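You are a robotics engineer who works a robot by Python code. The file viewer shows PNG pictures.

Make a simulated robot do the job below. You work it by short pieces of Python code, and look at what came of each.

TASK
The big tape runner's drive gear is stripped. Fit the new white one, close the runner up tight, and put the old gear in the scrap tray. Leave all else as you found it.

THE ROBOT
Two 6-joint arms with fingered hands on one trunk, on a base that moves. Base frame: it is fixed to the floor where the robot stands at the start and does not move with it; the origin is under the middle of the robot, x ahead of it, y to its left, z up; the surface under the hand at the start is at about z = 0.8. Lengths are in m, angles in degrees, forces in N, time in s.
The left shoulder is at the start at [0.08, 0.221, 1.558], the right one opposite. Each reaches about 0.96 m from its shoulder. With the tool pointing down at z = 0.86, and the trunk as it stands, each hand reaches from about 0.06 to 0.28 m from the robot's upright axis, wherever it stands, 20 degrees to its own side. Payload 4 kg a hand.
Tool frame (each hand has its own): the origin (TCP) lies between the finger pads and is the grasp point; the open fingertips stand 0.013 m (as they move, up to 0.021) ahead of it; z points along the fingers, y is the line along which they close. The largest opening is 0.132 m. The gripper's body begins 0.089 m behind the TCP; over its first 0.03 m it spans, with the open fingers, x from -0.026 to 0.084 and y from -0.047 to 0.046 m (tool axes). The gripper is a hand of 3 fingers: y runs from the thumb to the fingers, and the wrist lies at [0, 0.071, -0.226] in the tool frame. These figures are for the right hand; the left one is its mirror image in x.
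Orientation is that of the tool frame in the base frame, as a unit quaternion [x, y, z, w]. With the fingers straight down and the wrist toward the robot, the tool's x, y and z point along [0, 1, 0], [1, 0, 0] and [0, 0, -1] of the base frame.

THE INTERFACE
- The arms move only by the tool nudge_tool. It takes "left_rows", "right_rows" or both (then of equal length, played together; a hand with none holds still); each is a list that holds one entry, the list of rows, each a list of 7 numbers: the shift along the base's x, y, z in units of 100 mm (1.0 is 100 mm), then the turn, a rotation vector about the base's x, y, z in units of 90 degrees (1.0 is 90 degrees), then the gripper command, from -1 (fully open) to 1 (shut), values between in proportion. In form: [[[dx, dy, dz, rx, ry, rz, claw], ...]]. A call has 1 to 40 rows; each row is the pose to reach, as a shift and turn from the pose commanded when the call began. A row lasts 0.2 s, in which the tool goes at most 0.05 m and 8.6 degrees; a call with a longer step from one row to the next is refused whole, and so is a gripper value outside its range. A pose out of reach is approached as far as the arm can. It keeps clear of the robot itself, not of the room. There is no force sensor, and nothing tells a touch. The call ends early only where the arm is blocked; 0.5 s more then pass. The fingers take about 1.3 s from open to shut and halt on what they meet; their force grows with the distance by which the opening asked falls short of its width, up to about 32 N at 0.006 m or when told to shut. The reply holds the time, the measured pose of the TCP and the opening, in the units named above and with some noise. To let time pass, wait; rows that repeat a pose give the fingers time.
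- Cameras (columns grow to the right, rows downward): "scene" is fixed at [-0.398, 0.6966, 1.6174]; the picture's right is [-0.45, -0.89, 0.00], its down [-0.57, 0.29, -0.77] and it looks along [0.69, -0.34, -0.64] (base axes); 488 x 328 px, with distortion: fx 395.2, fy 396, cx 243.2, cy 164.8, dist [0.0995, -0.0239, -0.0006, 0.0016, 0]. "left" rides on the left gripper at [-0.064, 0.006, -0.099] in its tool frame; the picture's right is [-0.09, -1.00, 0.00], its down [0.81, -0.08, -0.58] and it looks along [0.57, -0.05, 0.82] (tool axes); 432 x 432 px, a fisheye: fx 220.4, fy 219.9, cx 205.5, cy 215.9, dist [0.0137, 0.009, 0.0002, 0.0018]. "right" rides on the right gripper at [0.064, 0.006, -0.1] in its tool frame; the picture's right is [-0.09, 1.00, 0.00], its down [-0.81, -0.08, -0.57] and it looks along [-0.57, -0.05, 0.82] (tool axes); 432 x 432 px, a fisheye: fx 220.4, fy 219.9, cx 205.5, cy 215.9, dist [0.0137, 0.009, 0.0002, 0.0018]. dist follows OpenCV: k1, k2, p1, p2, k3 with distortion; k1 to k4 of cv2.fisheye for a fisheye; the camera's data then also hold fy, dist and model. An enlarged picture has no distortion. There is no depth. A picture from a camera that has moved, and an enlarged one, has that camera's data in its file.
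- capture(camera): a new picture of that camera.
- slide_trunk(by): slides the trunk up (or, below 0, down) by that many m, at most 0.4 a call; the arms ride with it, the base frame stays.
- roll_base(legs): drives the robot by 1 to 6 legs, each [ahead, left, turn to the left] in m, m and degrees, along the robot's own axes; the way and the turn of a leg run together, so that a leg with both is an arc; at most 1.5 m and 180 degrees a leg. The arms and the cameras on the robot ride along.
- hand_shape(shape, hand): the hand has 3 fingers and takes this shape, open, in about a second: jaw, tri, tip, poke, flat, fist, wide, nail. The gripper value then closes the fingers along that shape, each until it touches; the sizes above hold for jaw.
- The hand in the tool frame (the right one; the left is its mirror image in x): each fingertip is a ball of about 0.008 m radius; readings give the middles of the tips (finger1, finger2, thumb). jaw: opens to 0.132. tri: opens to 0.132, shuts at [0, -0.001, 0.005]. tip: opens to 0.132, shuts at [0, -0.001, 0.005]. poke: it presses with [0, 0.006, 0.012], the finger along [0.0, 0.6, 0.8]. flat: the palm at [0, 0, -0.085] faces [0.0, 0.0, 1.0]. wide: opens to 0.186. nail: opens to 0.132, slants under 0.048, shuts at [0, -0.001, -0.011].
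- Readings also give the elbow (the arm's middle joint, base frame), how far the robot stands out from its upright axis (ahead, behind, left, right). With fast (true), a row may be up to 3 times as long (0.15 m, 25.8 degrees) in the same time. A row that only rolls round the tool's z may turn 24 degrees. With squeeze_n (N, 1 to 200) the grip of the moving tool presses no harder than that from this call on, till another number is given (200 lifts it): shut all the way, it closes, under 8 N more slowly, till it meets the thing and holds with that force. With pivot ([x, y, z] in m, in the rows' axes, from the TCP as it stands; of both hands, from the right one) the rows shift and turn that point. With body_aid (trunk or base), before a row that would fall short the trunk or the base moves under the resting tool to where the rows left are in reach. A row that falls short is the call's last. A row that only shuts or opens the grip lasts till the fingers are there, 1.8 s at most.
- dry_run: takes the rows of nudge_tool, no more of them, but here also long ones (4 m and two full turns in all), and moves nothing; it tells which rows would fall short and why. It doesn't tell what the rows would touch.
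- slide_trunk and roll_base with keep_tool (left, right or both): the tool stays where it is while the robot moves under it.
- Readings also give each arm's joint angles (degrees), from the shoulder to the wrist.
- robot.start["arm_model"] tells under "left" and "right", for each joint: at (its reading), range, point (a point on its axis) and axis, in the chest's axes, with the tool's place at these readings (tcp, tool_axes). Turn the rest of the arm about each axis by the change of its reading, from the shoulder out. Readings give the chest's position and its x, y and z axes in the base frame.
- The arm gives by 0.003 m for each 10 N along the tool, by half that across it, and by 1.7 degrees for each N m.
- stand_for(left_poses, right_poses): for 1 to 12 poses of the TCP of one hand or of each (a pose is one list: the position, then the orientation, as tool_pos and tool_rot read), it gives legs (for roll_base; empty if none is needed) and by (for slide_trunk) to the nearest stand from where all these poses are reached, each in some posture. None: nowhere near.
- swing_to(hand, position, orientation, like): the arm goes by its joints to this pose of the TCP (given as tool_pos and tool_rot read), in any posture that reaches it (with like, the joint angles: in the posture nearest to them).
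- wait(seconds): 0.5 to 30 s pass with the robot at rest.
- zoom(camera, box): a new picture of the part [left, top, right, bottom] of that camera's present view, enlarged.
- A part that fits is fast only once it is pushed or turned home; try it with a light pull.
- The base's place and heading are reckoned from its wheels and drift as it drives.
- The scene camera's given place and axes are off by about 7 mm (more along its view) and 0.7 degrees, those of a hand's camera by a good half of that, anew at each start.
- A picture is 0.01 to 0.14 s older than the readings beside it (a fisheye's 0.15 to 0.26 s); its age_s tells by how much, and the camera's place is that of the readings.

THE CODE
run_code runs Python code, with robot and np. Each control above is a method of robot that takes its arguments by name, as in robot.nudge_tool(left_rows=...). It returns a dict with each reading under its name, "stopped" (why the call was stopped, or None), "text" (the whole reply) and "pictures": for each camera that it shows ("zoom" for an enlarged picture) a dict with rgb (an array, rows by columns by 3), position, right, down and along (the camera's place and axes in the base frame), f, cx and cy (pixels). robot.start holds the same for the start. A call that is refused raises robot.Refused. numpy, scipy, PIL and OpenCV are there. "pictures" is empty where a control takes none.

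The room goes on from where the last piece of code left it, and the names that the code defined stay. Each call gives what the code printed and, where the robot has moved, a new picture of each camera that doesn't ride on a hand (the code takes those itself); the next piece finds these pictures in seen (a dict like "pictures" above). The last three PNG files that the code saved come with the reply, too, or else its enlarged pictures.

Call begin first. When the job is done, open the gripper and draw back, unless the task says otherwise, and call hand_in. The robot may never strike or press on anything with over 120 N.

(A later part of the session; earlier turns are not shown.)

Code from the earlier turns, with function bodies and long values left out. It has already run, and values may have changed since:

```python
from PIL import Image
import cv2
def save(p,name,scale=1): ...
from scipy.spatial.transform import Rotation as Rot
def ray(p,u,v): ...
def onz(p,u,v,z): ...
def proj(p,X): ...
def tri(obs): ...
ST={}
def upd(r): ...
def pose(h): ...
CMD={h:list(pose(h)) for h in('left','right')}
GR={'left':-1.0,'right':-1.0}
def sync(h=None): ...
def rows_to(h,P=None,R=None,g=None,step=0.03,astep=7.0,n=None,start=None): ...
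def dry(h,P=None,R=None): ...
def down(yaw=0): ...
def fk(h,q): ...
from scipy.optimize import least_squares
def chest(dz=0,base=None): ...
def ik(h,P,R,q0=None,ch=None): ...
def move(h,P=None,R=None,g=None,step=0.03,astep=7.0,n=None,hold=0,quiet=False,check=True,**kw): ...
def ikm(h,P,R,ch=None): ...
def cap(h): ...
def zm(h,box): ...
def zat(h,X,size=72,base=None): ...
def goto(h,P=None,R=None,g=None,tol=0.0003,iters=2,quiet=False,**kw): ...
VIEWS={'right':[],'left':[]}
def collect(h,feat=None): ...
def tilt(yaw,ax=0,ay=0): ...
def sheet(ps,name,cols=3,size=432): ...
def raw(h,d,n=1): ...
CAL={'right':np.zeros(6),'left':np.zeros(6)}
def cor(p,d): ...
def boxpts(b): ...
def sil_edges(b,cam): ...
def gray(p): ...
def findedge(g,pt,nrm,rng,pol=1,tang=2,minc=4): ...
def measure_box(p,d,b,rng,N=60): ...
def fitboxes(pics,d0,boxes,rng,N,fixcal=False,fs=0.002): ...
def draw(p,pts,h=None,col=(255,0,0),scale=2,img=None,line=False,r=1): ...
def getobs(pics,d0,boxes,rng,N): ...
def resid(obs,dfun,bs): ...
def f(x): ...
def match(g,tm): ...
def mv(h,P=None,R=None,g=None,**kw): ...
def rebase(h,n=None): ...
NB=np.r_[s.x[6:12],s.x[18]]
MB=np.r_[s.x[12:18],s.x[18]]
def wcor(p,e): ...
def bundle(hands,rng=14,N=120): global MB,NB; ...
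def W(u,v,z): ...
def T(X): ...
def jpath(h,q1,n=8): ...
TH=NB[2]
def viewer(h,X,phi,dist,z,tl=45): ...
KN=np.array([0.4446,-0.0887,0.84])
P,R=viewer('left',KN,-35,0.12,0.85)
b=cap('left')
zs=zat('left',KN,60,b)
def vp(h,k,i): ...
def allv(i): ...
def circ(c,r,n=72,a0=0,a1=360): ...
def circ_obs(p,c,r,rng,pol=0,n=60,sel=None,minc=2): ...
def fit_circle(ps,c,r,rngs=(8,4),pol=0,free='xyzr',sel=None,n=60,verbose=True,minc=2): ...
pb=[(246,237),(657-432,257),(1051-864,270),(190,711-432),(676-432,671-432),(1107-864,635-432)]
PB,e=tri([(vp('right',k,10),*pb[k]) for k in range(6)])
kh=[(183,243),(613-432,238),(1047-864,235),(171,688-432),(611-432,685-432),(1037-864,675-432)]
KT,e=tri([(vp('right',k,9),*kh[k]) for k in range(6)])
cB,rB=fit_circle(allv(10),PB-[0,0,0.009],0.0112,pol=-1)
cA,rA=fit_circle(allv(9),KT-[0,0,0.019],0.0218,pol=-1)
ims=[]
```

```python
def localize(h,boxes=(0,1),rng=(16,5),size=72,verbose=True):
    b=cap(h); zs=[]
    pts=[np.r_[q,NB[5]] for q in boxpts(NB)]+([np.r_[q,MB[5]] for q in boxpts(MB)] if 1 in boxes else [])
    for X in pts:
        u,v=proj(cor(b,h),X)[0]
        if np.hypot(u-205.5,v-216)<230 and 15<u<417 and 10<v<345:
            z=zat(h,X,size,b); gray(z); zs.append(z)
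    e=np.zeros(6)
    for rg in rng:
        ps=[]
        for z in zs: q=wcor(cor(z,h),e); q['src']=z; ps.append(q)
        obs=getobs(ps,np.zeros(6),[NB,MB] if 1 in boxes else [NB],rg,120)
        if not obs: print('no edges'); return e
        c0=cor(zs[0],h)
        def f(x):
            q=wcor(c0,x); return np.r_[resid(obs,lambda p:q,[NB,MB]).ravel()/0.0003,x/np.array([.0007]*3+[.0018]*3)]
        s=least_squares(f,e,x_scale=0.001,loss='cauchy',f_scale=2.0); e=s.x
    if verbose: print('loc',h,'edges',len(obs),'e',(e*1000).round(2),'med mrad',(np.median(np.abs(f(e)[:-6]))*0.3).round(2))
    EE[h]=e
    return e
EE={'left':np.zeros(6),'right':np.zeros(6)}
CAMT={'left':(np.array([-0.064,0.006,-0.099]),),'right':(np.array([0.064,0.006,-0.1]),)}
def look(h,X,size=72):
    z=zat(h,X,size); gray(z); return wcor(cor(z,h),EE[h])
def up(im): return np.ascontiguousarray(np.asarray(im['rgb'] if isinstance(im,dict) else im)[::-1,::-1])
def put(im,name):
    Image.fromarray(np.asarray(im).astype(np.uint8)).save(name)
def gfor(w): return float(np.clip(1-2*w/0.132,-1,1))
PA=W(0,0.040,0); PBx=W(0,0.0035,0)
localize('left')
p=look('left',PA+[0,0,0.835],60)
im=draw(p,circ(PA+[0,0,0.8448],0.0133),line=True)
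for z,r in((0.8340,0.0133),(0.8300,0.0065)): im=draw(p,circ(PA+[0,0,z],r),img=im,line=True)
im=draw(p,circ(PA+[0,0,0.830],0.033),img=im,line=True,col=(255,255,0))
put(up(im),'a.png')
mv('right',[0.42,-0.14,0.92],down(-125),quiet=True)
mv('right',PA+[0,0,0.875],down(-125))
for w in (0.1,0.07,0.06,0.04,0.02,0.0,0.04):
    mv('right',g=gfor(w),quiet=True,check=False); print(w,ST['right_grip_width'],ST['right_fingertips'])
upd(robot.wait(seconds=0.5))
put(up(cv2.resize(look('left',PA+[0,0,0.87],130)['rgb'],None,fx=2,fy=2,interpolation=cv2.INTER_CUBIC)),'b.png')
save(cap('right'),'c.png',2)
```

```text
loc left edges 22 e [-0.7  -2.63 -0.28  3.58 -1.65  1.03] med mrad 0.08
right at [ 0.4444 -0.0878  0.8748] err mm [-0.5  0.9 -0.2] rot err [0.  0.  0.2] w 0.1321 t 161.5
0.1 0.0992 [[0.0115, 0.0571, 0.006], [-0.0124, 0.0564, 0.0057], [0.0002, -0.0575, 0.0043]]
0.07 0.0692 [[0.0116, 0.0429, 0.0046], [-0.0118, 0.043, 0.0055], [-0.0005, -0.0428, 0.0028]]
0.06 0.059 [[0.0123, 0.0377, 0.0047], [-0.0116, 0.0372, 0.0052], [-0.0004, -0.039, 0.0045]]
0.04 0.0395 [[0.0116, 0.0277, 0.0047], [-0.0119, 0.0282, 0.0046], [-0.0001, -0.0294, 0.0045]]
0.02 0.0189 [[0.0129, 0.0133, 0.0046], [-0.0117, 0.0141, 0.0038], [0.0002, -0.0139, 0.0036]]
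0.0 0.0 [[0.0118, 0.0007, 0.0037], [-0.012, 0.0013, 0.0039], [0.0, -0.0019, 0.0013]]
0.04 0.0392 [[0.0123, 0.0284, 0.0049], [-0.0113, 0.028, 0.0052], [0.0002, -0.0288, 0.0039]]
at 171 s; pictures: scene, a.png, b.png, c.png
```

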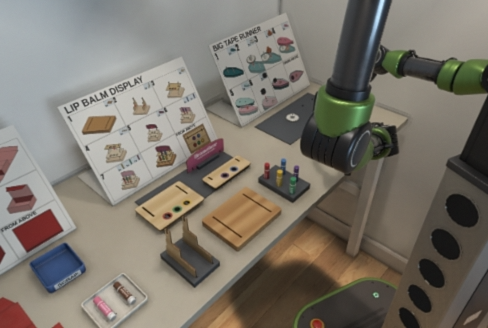

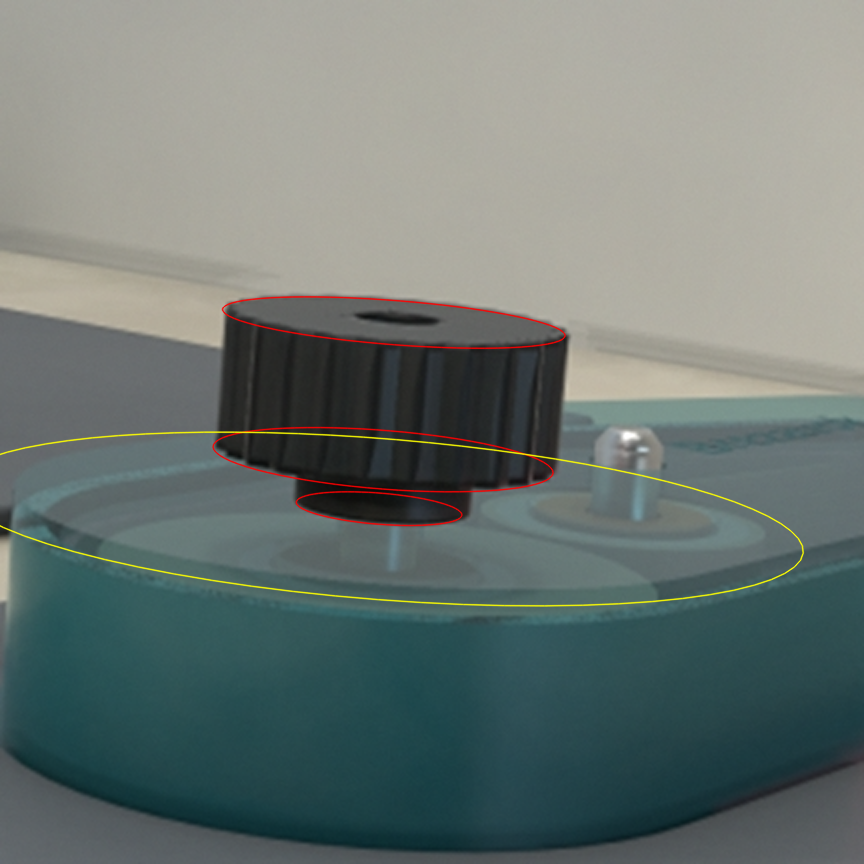

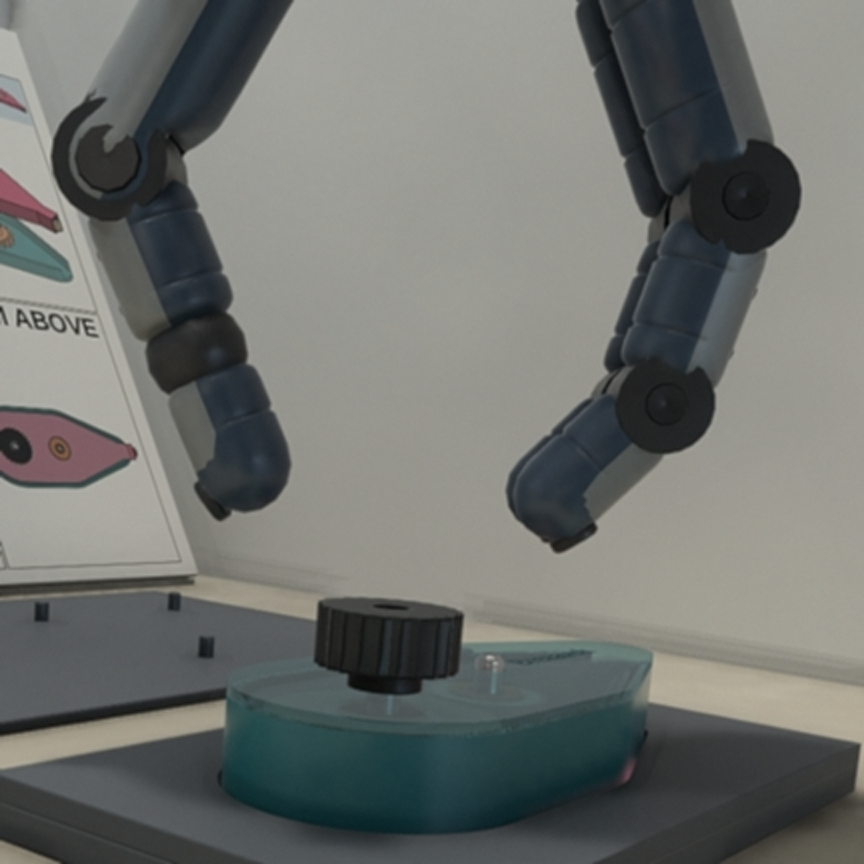

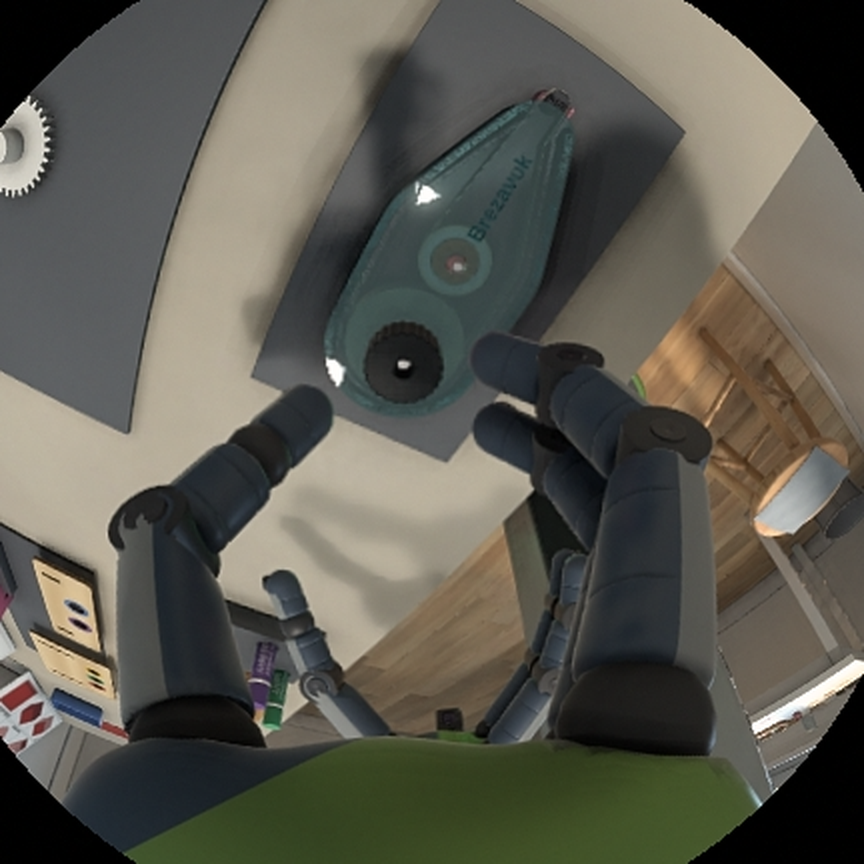

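```python
def ball(p,c,r,n=48):
    d=np.array(c)-p['position'];d/=np.linalg.norm(d);a=np.cross(d,[0.3,0.2,1]);a/=np.linalg.norm(a);b=np.cross(d,a);t=np.linspace(0,2*np.pi,n)
    return np.array(c)+r*(np.outer(np.cos(t),a)+np.outer(np.sin(t),b))
NOM={'left':(np.array([-0.064,0.006,-0.099]),np.array([[-0.09,-1,0],[0.81,-0.08,-0.58],[0.57,-0.05,0.82]]).T),'right':(np.array([0.064,0.006,-0.1]),np.array([[-0.09,1,0],[-0.81,-0.08,-0.57],[-0.57,-0.05,0.82]]).T)}
# nominal camera mount in the tool frame, averaged from the stored views
MNT={}
for h in VIEWS:
    ts=[];rs=[]
    for v in VIEWS[h]:
        P,R=v['pose'];b=v['base']; ts.append(R.inv().apply(b['position']-P)); rs.append((R.inv()*Rot.from_matrix(np.stack([b['right'],b['down'],b['along']],1))).as_quat())
    MNT[h]=(np.mean(ts,0),Rot.from_quat(rs).mean()); print(h,MNT[h][0],np.std(ts,0),MNT[h][1].as_matrix().T)
def toolpose(h,p=None):
    """tool pose as seen by its own (localized) camera"""
    if p is None: p=wcor(cor(cap(h),h),EE[h])
    Rc=Rot.from_matrix(np.stack([p['right'],p['down'],p['along']],1)); t,Rm=MNT[h]; d=CAL[h]
    Rt=Rm*Rot.from_rotvec(d[3:]); tt=t+Rm.apply(d[:3]); R=Rc*Rt.inv()
    return p['position']-R.apply(tt),R
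def report(h):
    P,R=toolpose(h); print(h,'seen uvz',(T(P)*1000).round(2),'seen-cmd mm (uvz)',((T(P)-T(CMD[h][0]))*1000).round(2),'rot',np.degrees((R*CMD[h][1].inv()).as_rotvec()).round(2)); return P,R
localize('right');P,R=report('right');localize('left');report('left')
tips=P+R.apply(np.array(ST['right_fingertips']))
p=look('left',PA+[0,0,0.865],90);im=None
for t in tips: im=draw(p,ball(p,t,0.008),img=im,line=True)
im=draw(p,circ(PA+[0,0,0.860],0.03),img=im,line=True,col=(255,255,0))
put(up(im),'a.png')
p=look('right',P,150);im=None
for t in tips: im=draw(p,ball(p,t,0.008),img=im,line=True)
put(im,'b.png')
```

```text
right [ 0.0643  0.0056 -0.0983] [0.0007 0.0009 0.0005] [[-0.0928  0.9957 -0.    ]
 [-0.8146 -0.0759 -0.5751]
 [-0.5726 -0.0533  0.8181]]
left [-0.0649  0.0055 -0.0993] [0.0008 0.0011 0.0007] [[-0.0926 -0.9957 -0.0007]
 [ 0.8147 -0.0754 -0.575 ]
 [ 0.5724 -0.0539  0.8182]]
loc right edges 7 e [ 0.62 -0.67  1.12 -0.07  0.19 -0.9 ] med mrad 0.12
right seen uvz [  0.55  39.24 874.61] seen-cmd mm (uvz) [ 0.55 -0.76 -0.39] rot [ 0.19 -0.1   0.23]
loc left edges 22 e [-0.65 -2.7  -0.28  3.41 -1.7   1.22] med mrad 0.09
left seen uvz [-66.86 138.47 850.01] seen-cmd mm (uvz) [ 1.16 -0.73  0.01] rot [-0.15  0.17 -0.19]
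at 171 s; pictures: a.png, b.png
```

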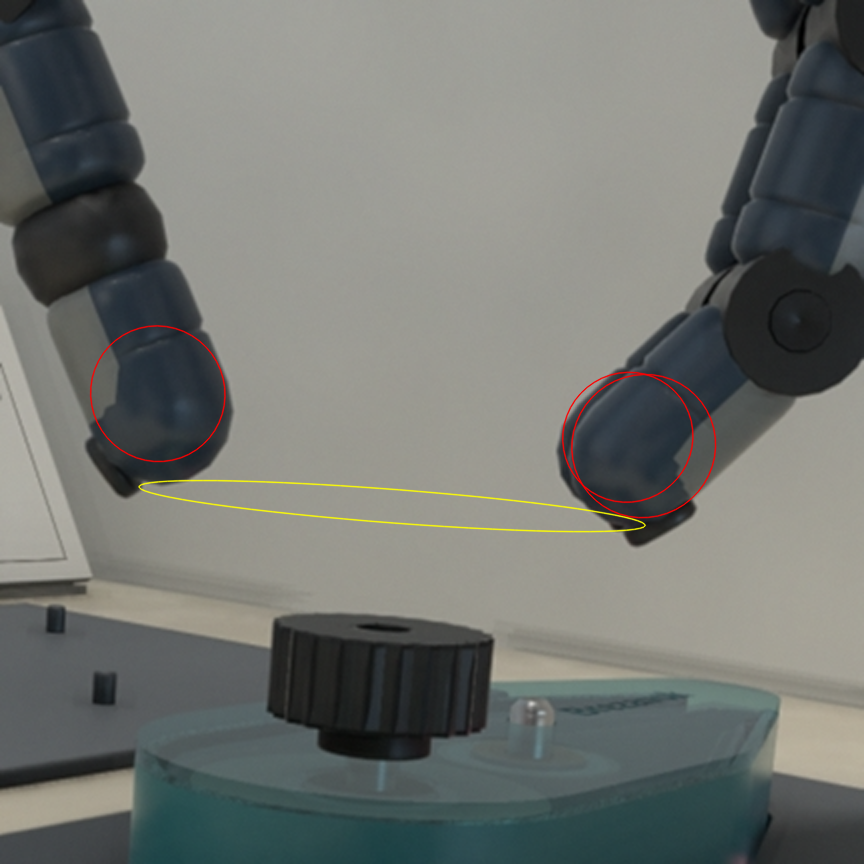

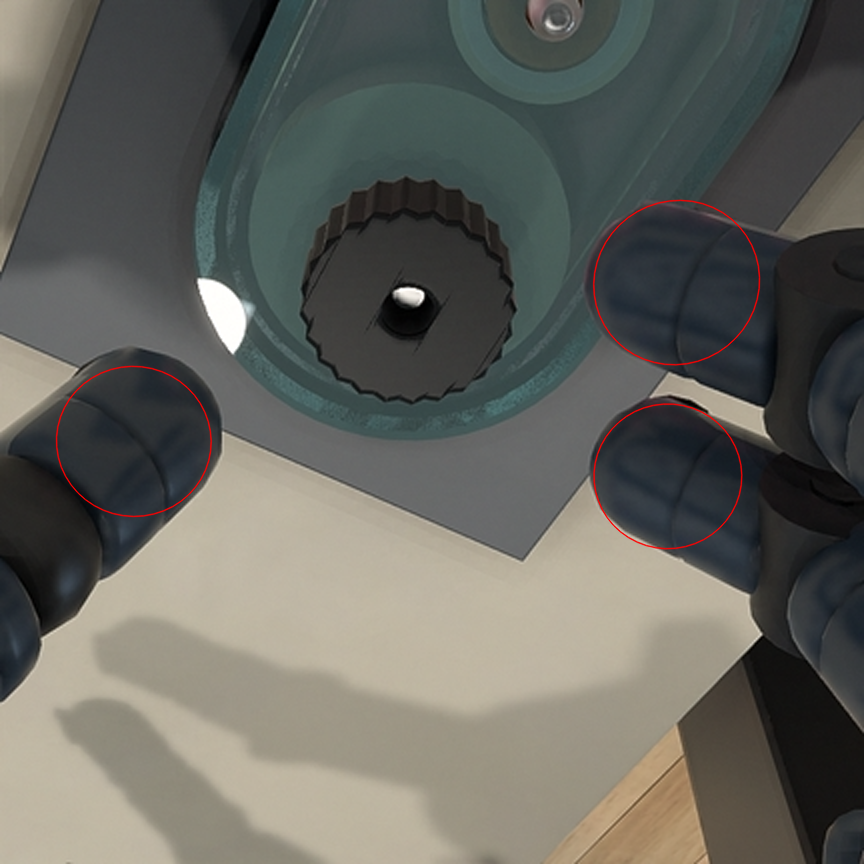

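```python
def kpose(yaw,z,cy=0.0015,c=None):
    R=down(yaw); return (PA if c is None else c)+[0,0,z]-R.apply([0,cy,0]),R
def sweep(h,y0,y1,z0,z1,g=None,step=6.0,cy=0.0015,corr=None,c=None,hold=0,**kw):
    n=int(np.ceil(abs(y1-y0)/step)); g=GR[h] if g is None else g; wp=[]
    for i in range(1,n+1):
        s=i/n; y=y0+(y1-y0)*s; P,R=kpose(y,z0+(z1-z0)*s,cy,c)
        if corr is not None: P=P-corr(y)
        wp.append((P,R))
    return path(h,wp+[wp[-1]]*hold,g,**kw)
def path(h,wp,g=None,check=True,**kw):
    g=GR[h] if g is None else g
    nch=int(np.ceil(len(wp)/28)); 
    for ch in np.array_split(np.arange(len(wp)),nch):
        P0,R0=CMD[h]
        rows=[[*map(float,(wp[i][0]-P0)*10),*map(float,(wp[i][1]*R0.inv()).as_rotvec()/(np.pi/2)),float(g)] for i in ch]
        if check:
            t=robot.dry_run(**{h+'_rows':[rows]})['text']
            if 'would fall short' in t: raise RuntimeError(t)
        r=upd(robot.nudge_tool(**{h+'_rows':[rows]},**kw)); CMD[h]=list(wp[ch[-1]]); GR[h]=g
        if r['stopped'] or 'out of reach' in r['text']:
            print('STOPPED',r['stopped'],[l for l in r['text'].split('\n') if 'reach' in l or 'block' in l]); sync(h); return r
    return r
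def settle(t=0.5): upd(robot.wait(seconds=t))
mv('right',*kpose(-130,0.866),g=gfor(0.04))
TAB={1:[],-1:[]}; y=-130
for y1 in (-100,-60,-20,20,60,100,140,170,140,100,60,20,-20,-60,-100,-130):
    sweep('right',y,y1,0.866,0.866); settle(); sg=int(np.sign(y1-y)); y=y1
    localize('right',verbose=False); P,R=toolpose('right'); TAB[sg].append((y,*(P-CMD['right'][0])))
    print(y,((P-CMD['right'][0])*1000).round(2),((pose('right')[0]-CMD['right'][0])*1000).round(1),np.degrees((R*CMD['right'][1].inv()).as_rotvec()).round(2),ST['right_joint angles'][5])
save(cap('left'),'a.png')
```

```text
right at [ 0.4467 -0.087   0.8659] err mm [ 0.8  0.6 -0.1] rot err [0.19 0.18 0.01] w 0.0392 t 171.6
-100 [-0.54 -0.94 -0.22] [-1.2 -0.2 -1.1] [ 0.15 -0.12  0.14] -70.5
-60 [-2.01  0.04 -0.71] [-0.1  0.1 -0.4] [-0.18 -0.13  0.2 ] -94.9
-20 [-0.52  0.37  0.02] [-0.   0.9 -0.7] [0.15 0.22 0.17] -111.6
Traceback (most recent call last):
  File "code32", line 28, in <module>
    sweep('right',y,y1,0.866,0.866); settle(); sg=int(np.sign(y1-y)); y=y1
    ~~~~~^^^^^^^^^^^^^^^^^^^^^^^^^^
  File "code32", line 10, in sweep
    return path(h,wp+[wp[-1]]*hold,g,**kw)
  File "code32", line 19, in path
    if 'would fall short' in t: raise RuntimeError(t)
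                                ^^^^^^^^^^^^^^^^^^^^^
RuntimeError: right hand would fall short: row 4, 5, 6, 7 (row 4: joint 5 at its end (1 is at the shoulder); short by 0.002 m and 3.0 degrees; no clear posture reaches the last pose from here; it does with the base 0.0 m ahead and 0.2 to the left; it does with the tool turned by [14.0, -6.0, 0.0] degrees about the base axes; with body_aid the robot looks for a place from which the rows are in reach)
right fingertips at the last pose, as now bent (base frame): [[0.465, -0.069, 0.86], [0.474, -0.091, 0.86], [0.416, -0.1, 0.862]]
at 178 s; pictures: scene, 630_zoom.png, 631_zoom.png, 632_zoom.png
```

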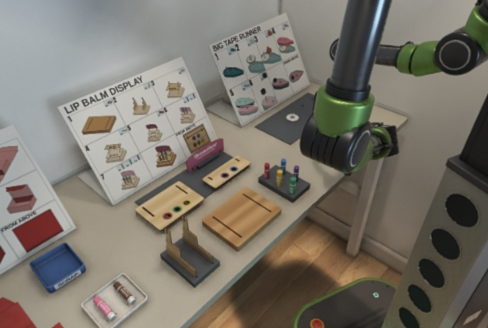

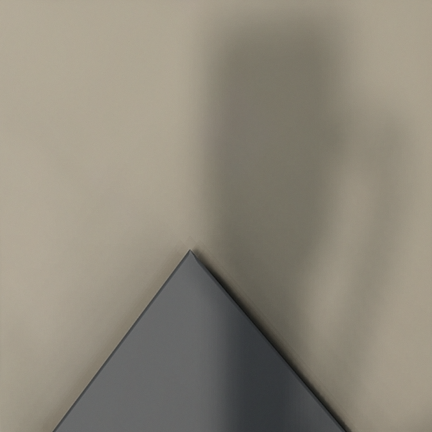

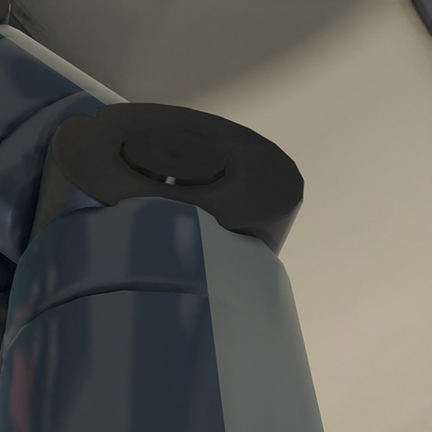

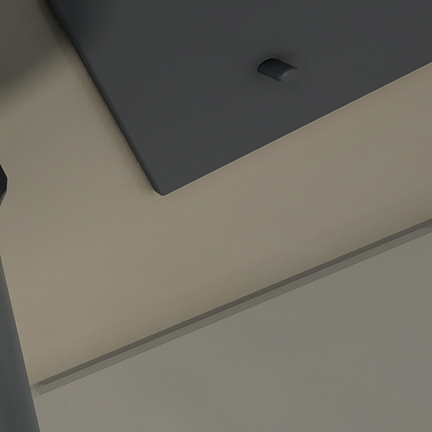

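```python
sweep('right',-20,-130,0.866,0.866)
mv('right',*kpose(-130,0.856),g=gfor(0.036),step=0.005)
mv('right',*kpose(-130,0.8485),step=0.004);settle()
def side(X=None,size=72,marks=()):
    p=look('left',PA+[0,0,0.838] if X is None else X,size); im=cv2.resize(p['rgb'],None,fx=2,fy=2,interpolation=cv2.INTER_CUBIC)
    for c,r in marks: im=draw(p,circ(c,r),img=im,line=True)
    return p,up(im)
p,im=side(marks=[(PA+[0,0,0.8448],0.0133)]);put(im,'a.png')
localize('right');report('right')
pk0=look('right',PA+[0,0,0.8448],120);save(pk0,'b.png',2)
```

```text
right at [ 0.4455 -0.0874  0.8546] err mm [-0.4  0.2 -1.4] rot err [-0.04 -0.11  0.23] w 0.0349 t 183.1
right at [ 0.4462 -0.0888  0.85  ] err mm [ 0.3 -1.2  1.5] rot err [-0.04 -0.11  0.23] w 0.035 t 183.8
loc right edges 7 e [ 1.18 -0.97  0.34  0.22 -1.53 -0.95] med mrad 0.19
right seen uvz [  1.24  40.29 848.74] seen-cmd mm (uvz) [-0.06 -0.45  0.24] rot [-0.03 -0.27  0.18]
at 184 s; pictures: scene, a.png, b.png
```

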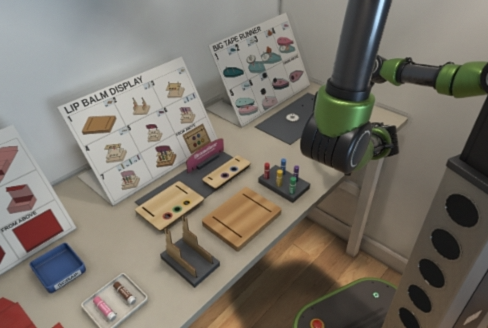

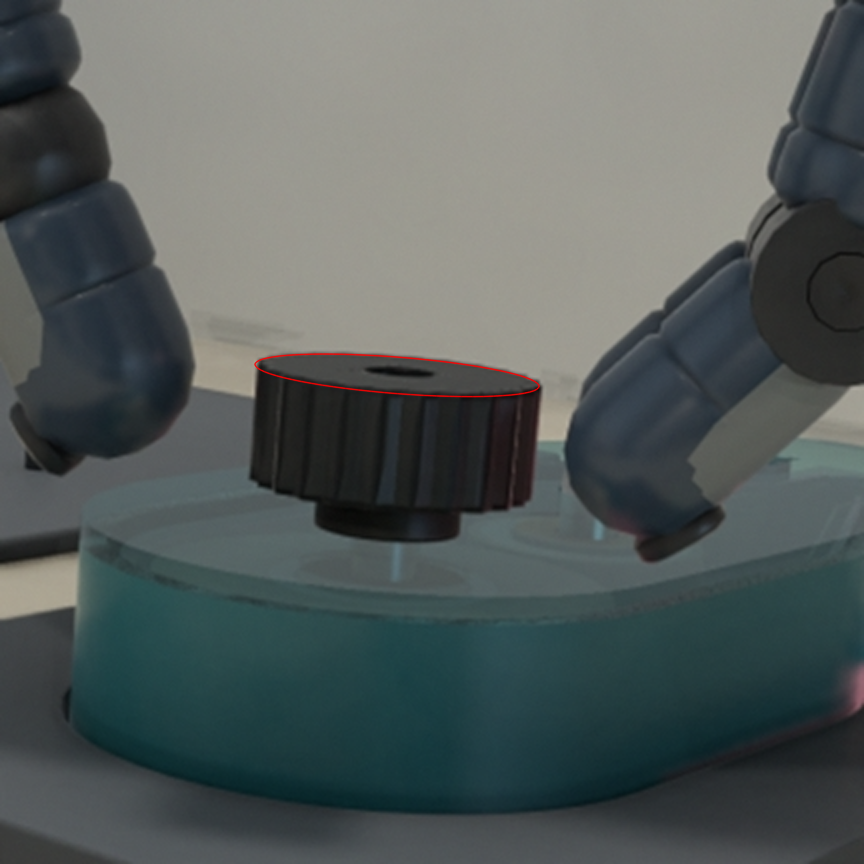

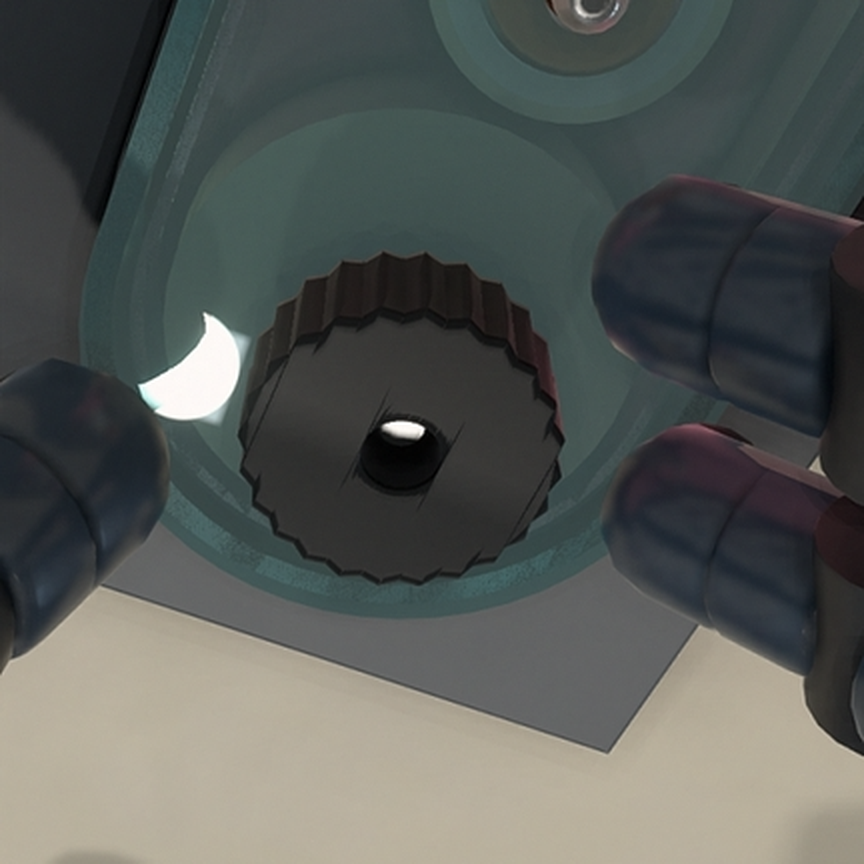

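```python
def grip(h,g,sq=None,n=1):
    kw={} if sq is None else dict(squeeze_n=sq)
    r=upd(robot.nudge_tool(**{h+'_rows':[[[0,0,0,0,0,0,float(g)]]*n]},**kw)); GR[h]=g
    print(h,'grip',ST[h+'_grip_width'],ST[h+'_fingertips'],r['stopped']); return r
mv('right',*kpose(-130,0.8465),step=0.004)
grip('right',1,15);settle()
p,im1=side();a=look('right',PA+[0,0,0.8448],120)
sweep('right',-130,-100,0.8465,0.8465,step=3);settle()
print(ST['right_grip_width'],ST['right_fingertips'],np.degrees((pose('right')[1]*CMD['right'][1].inv()).as_rotvec()))
p,im2=side();localize('right');report('right');b=look('right',PA+[0,0,0.8448],120)
sheet([im1,im2,a,b],'a.png',2,640)
```

```text
right at [ 0.4455 -0.0876  0.8454] err mm [-0.4 -0.  -1.1] rot err [-0.04 -0.11  0.23] w 0.035 t 184.9
right grip 0.0127 [[0.0117, 0.0111, 0.0055], [-0.0114, 0.0106, 0.0062], [0.0006, -0.0215, 0.0054]] None
0.0 [[0.0122, -0.0057, 0.0012], [-0.0119, -0.0105, -0.0019], [0.0008, -0.0055, -0.0003]] [ 0.1984 -0.3625  0.0158]
loc right edges 6 e [-0.84 -0.96  0.61  0.67 -2.22 -2.11] med mrad 0.07
right seen uvz [  4.91  42.11 850.65] seen-cmd mm (uvz) [4.14 0.82 4.15] rot [ 0.16 -0.41 -0.05]
at 190 s; pictures: scene, a.png
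```

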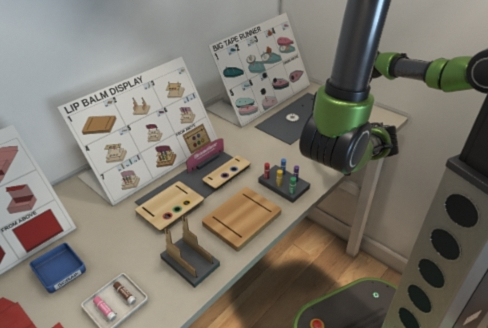

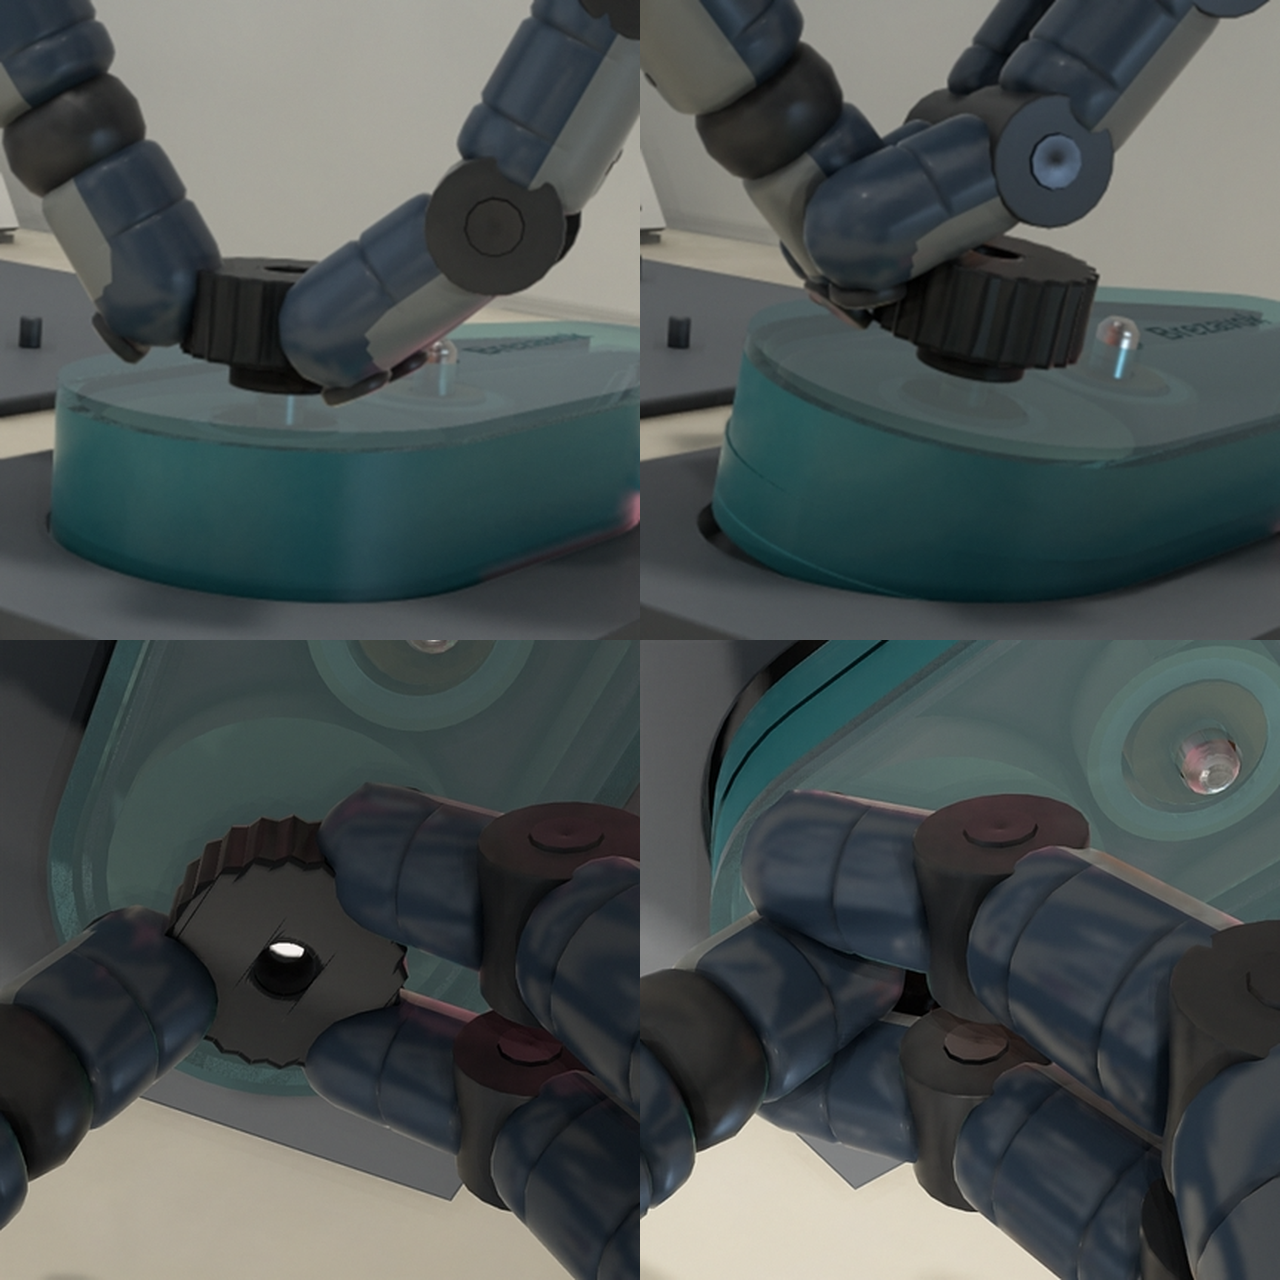

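```python
mv('right',CMD['right'][0]+[0,0,0.02],step=0.002);settle()
p,im1=side()
mv('right',CMD['right'][0]+[0,0,0.01],g=gfor(0.04),step=0.004);settle(1)
p,im2=side(marks=[(PA+[0,0,0.8448],0.0133),(PA+[0,0,0.829],0.033)]);localize('right');report('right')
b=look('right',PA+[0,0,0.8448],100);c=look('right',W(0,-0.01,0.83),220)
im=draw(b,circ(PA+[0,0,0.8448],0.0133),line=True);im=draw(b,circ(cA,rA),img=im,line=True);im=draw(b,circ(cB,rB),img=im,line=True)
sheet([im1,im2,im,c],'a.png',2,640)
```

```text
right at [ 0.4449 -0.0871  0.8661] err mm [-0.3  0.2 -0.4] rot err [-0.12 -0.1   0.13] w 0.0 t 192.4
right at [ 0.4456 -0.088   0.8757] err mm [ 0.4 -0.7 -0.8] rot err [-0.12 -0.1   0.13] w 0.0399 t 193.9
loc right edges 9 e [-0.93 -0.25  0.74  4.89 -1.4  -2.72] med mrad 0.22
right seen uvz [  0.01  40.78 875.96] seen-cmd mm (uvz) [-0.75 -0.51 -0.54] rot [ 0.15 -0.16 -0.07]
at 195 s; pictures: scene, a.png
```

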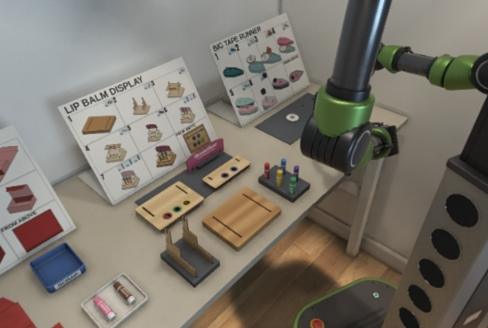

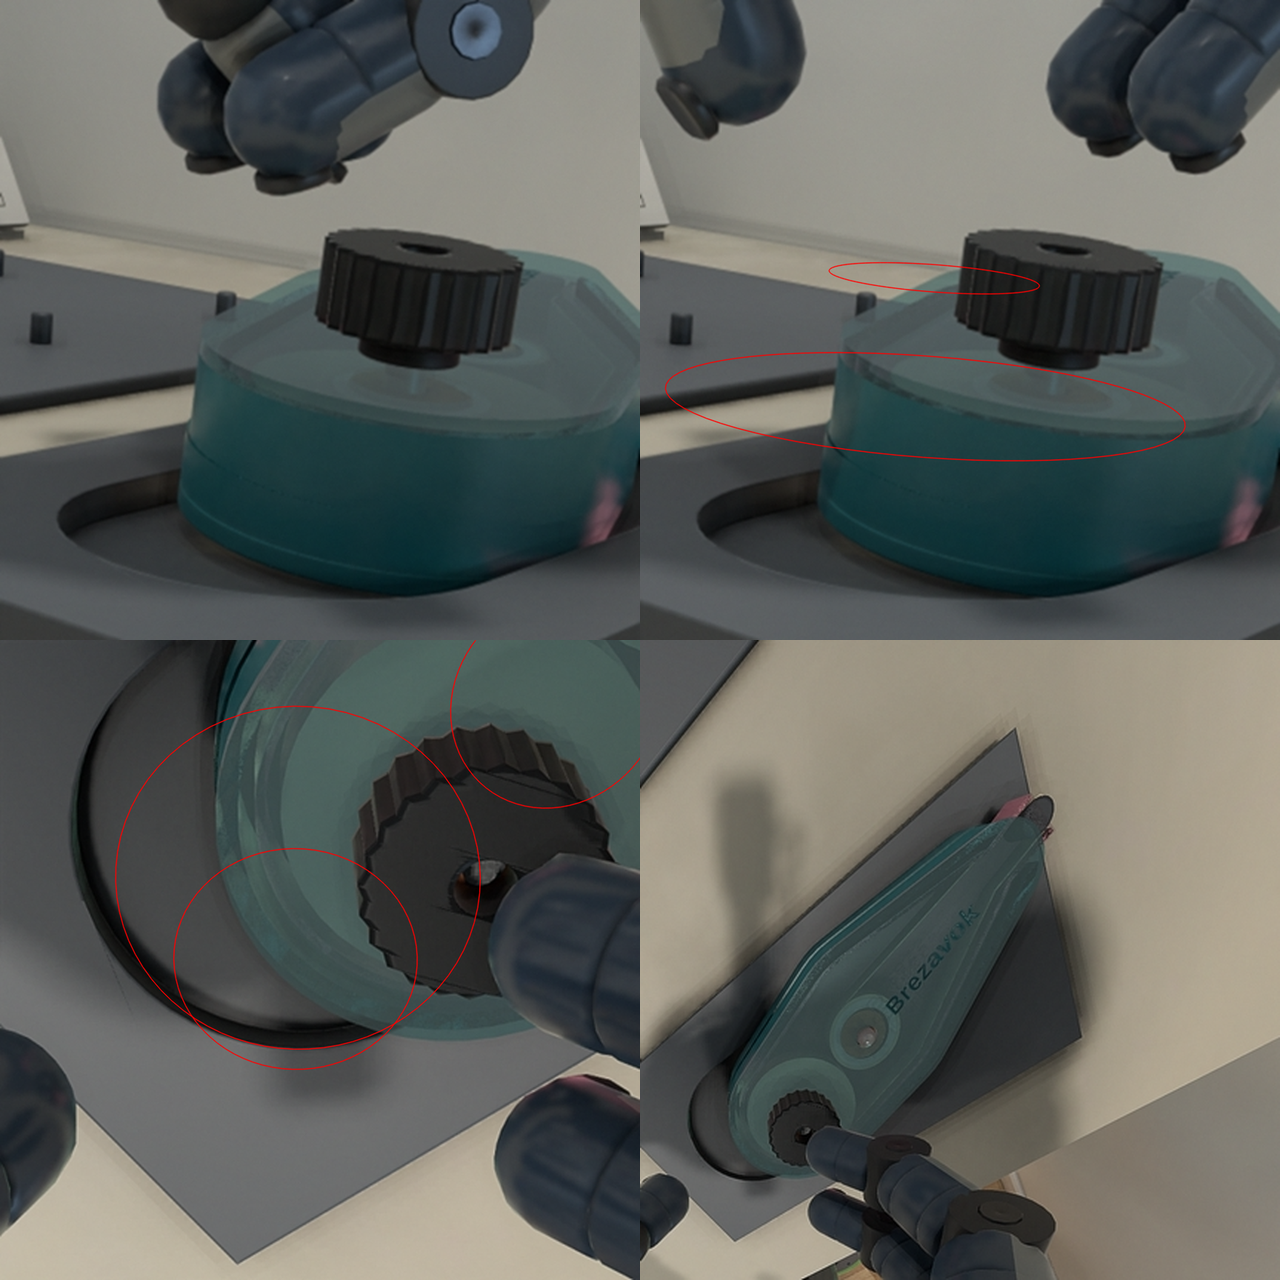

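```python
mv('right',PA+[0,0,0.90],down(-125),g=-1);settle()
localize('right');c=look('right',W(0,-0.01,0.83),200);save(c,'b.png',2); crun=c
ims=[]
for sh in('jaw','tri','tip','nail'):
    r=upd(robot.hand_shape(shape=sh,hand='right'));GR['right']=-1
    for w in (0.066,0.027,0.016):
        grip('right',gfor(w),200);settle()
        ims.append(side(PA+[0,0,0.90],110)[1])
sheet(ims,'a.png',3,400)
```

```text
right at [ 0.445  -0.0895  0.8998] err mm [ 0.1 -0.8 -0.2] rot err [-0.03 -0.11 -0.02] w 0.1316 t 196.3
loc right edges 8 e [ 0.71 -0.3  -0.18  2.28  2.55  0.98] med mrad 0.23
right grip 0.0648 [[0.0118, 0.0399, 0.0058], [-0.0125, 0.041, 0.0051], [0.0002, -0.0416, 0.0042]] None
right grip 0.0255 [[0.0117, 0.0209, 0.0049], [-0.012, 0.0212, 0.0048], [0.0, -0.0213, 0.0042]] None
right grip 0.0159 [[0.0118, 0.0166, 0.0053], [-0.0119, 0.0146, 0.005], [0.0002, -0.0169, 0.0043]] None
right grip 0.0644 [[0.0123, 0.04, 0.0047], [-0.0129, 0.0398, 0.0051], [-0.0008, -0.0411, 0.0034]] None
right grip 0.0266 [[0.0121, 0.0211, 0.0055], [-0.0121, 0.0196, 0.005], [0.0006, -0.0221, 0.0041]] None
right grip 0.016 [[0.0124, 0.0164, 0.0051], [-0.0109, 0.016, 0.0052], [-0.0009, -0.0176, 0.004]] None
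right grip 0.065 [[0.0119, 0.0401, 0.0047], [-0.0123, 0.0403, 0.0063], [0.0002, -0.0417, 0.0039]] None
right grip 0.0267 [[0.0123, 0.0212, 0.0055], [-0.0119, 0.021, 0.0053], [-0.0001, -0.0213, 0.0036]] None
right grip 0.0168 [[0.0125, 0.0161, 0.0052], [-0.0118, 0.0159, 0.0052], [-0.0002, -0.0167, 0.0043]] None
right grip 0.0677 [[0.0122, 0.0391, 0.0024], [-0.0118, 0.0404, 0.0037], [0.0001, -0.0398, 0.0009]] None
right grip 0.0278 [[0.0125, 0.0209, -0.0104], [-0.012, 0.0217, -0.0108], [0.0002, -0.0222, -0.0138]] None
right grip 0.0155 [[0.0118, 0.0142, -0.0117], [-0.0113, 0.0138, -0.0119], [-0.0005, -0.0136, -0.0137]] None
at 224 s; pictures: scene, b.png, a.png
```

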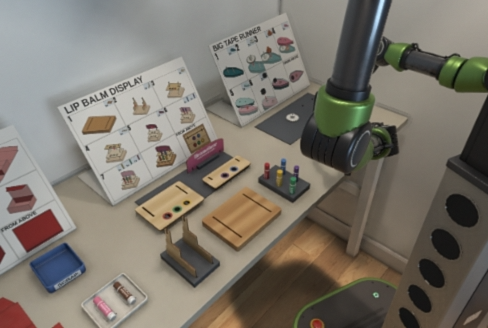

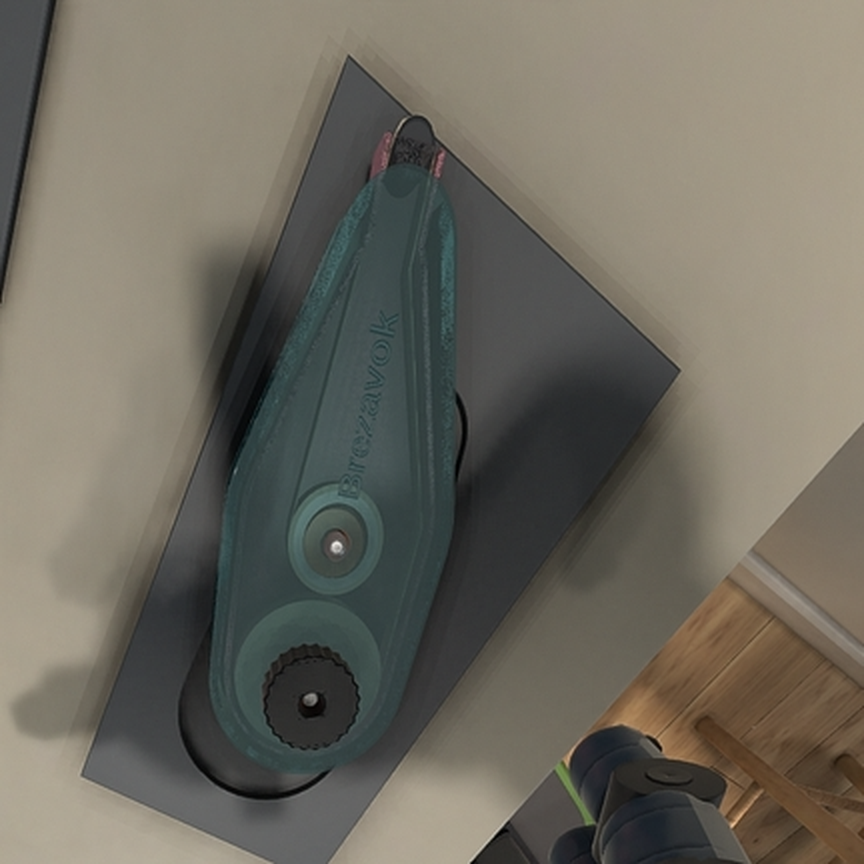

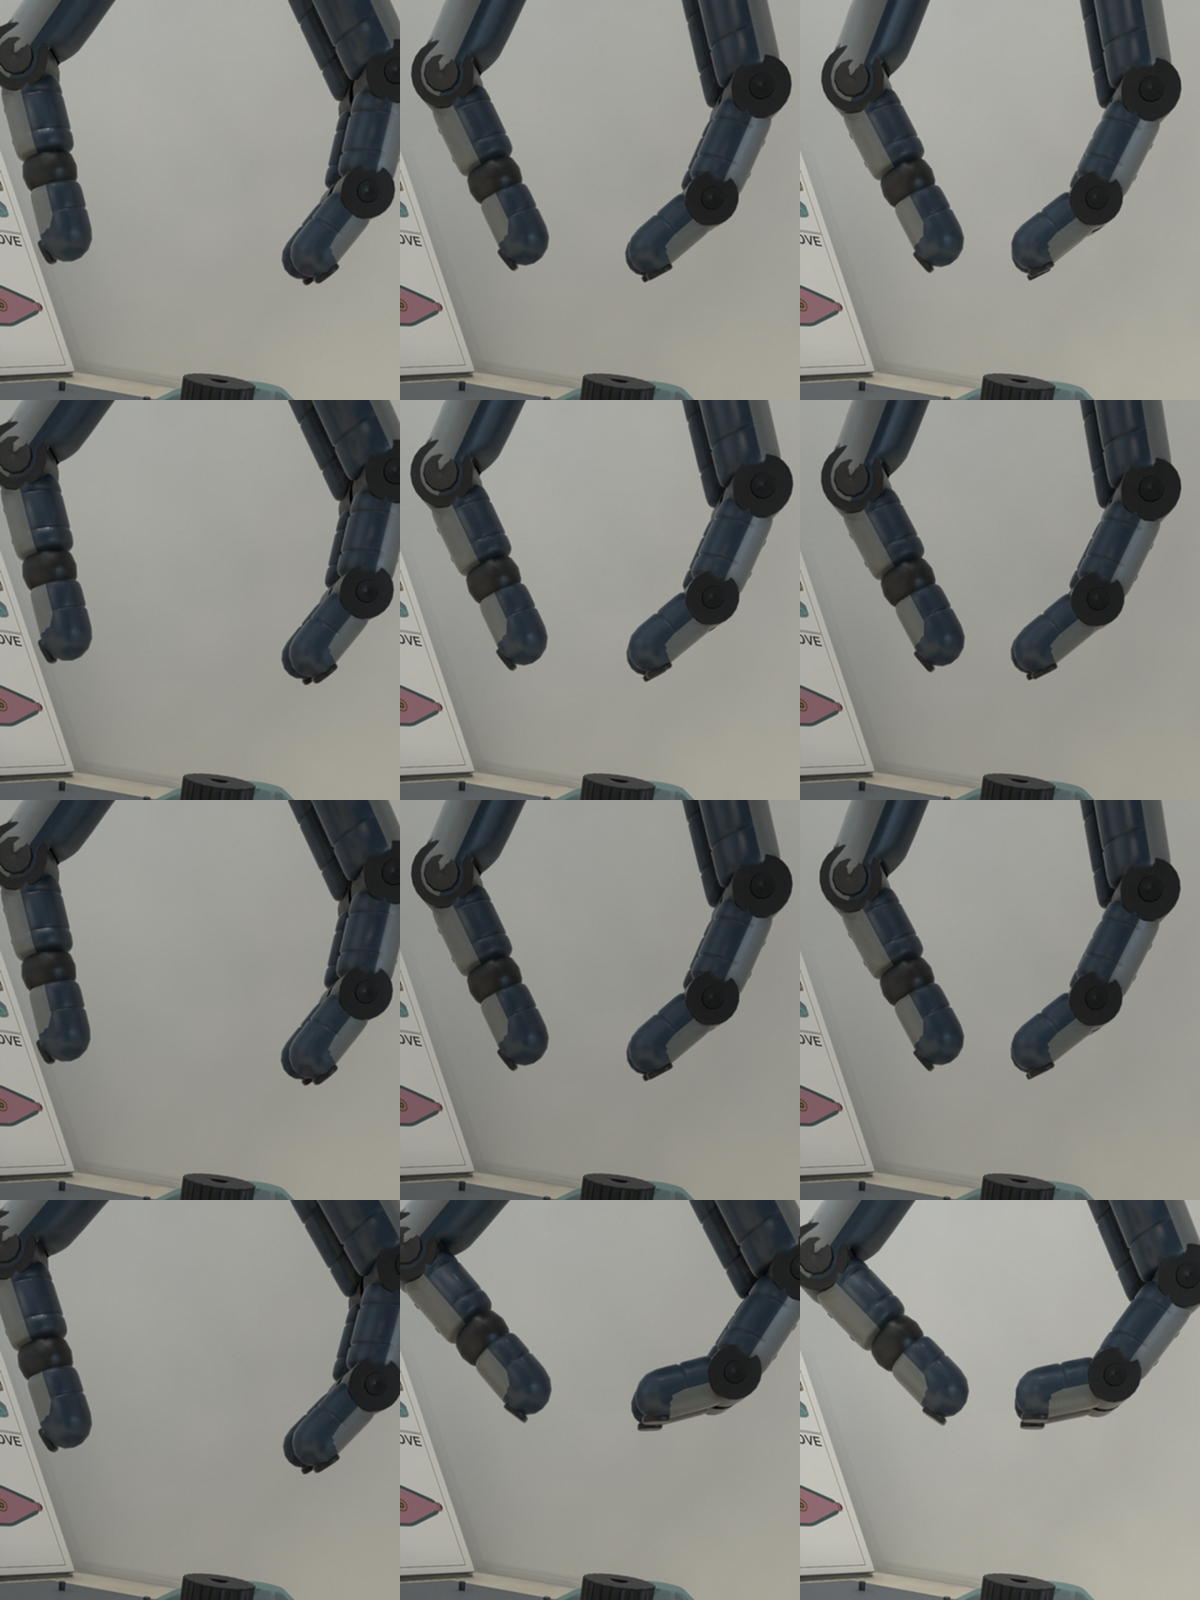

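```python
upd(robot.hand_shape(shape='jaw',hand='right'));GR['right']=-1
pl=look('left',W(-0.01,0.0,0.83),130)
mv('right',[0.42,-0.16,0.95],down(-120),quiet=True)
mv('right',[0.30,-0.30,0.98],down(-120))
mv('left',CMD['left'][0]+[0,0,0.07],quiet=True)
mv('left',W(-0.01,0.08,0.985),down(-145))
r=upd(robot.slide_trunk(by=-0.07)); print(r['text'])
for h in CMD: CMD[h][0]=CMD[h][0]+[0,0,-0.07]
mv('left',W(0,0.02,0.90),down(-145));settle()
localize('left');report('left')
p1=look('left',W(0,0.01,0.83),130);save(p1,'a.png',2)
```

```text
right at [ 0.2988 -0.3019  0.9803] err mm [-1.2 -1.9  0.3] rot err [0.03 0.11 0.09] w 0.1309 t 228.5
left at [ 0.4214 -0.0539  0.9845] err mm [-0.1  0.9 -0.5] rot err [-0.1   0.05 -0.28] w 0.1322 t 232.0
clock: 233.4
left_tool_pos: [0.4228, -0.0548, 0.9153]
left_tool_rot: [0.886, -0.463, 0.0, 0.001]
left_grip_width: 0.1322
left_shape: jaw
left_fingertips: [[-0.0125, 0.0739, 0.0052], [0.0118, 0.0738, 0.005], [-0.0001, -0.0751, 0.0037]]
left_joint angles: [-48.1, 6.5, 0.0, 92.9, -39.6, -92.6, -101.3]
left_elbow: [0.133, 0.1614, 1.1221]
right_tool_pos: [0.3007, -0.3025, 0.9107]
right_tool_rot: [0.966, -0.258, -0.002, -0.001]
right_grip_width: 0.1309
right_shape: jaw
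right_fingertips: [[0.0112, 0.074, 0.0059], [-0.0123, 0.0736, 0.0063], [0.0007, -0.0755, 0.0044]]
right_joint angles: [37.7, -23.0, 0.0, 120.2, 40.4, -100.5, 88.6]
right_elbow: [-0.0063, -0.1482, 1.132]
trunk travel left (down, up): [-0.741, 0.099]
robot x, y, heading: [0.0016, 0.0001, -0.0]
stands out: [0.498, 0.29, 0.321, 0.431]
chest position: [0.0007, -0.0014, 1.49]
chest axes: [[1.0, 0.0, -0.0011], [0.0, 1.0, 0.0006], [0.0011, -0.0006, 1.0]]
left at [ 0.4518 -0.1072  0.8983] err mm [-0.2  0.3 -1.7] rot err [-0.1   0.05 -0.18] w 0.1322 t 235.2
loc left edges 15 e [ 0.66 -0.02 -0.23 -0.16 -1.46  0.77] med mrad 0.11
left seen uvz [ -0.58  20.81 898.29] seen-cmd mm (uvz) [-0.58  0.81 -1.71] rot [-0.12  0.02 -0.07]
at 236 s; pictures: scene, a.png
```

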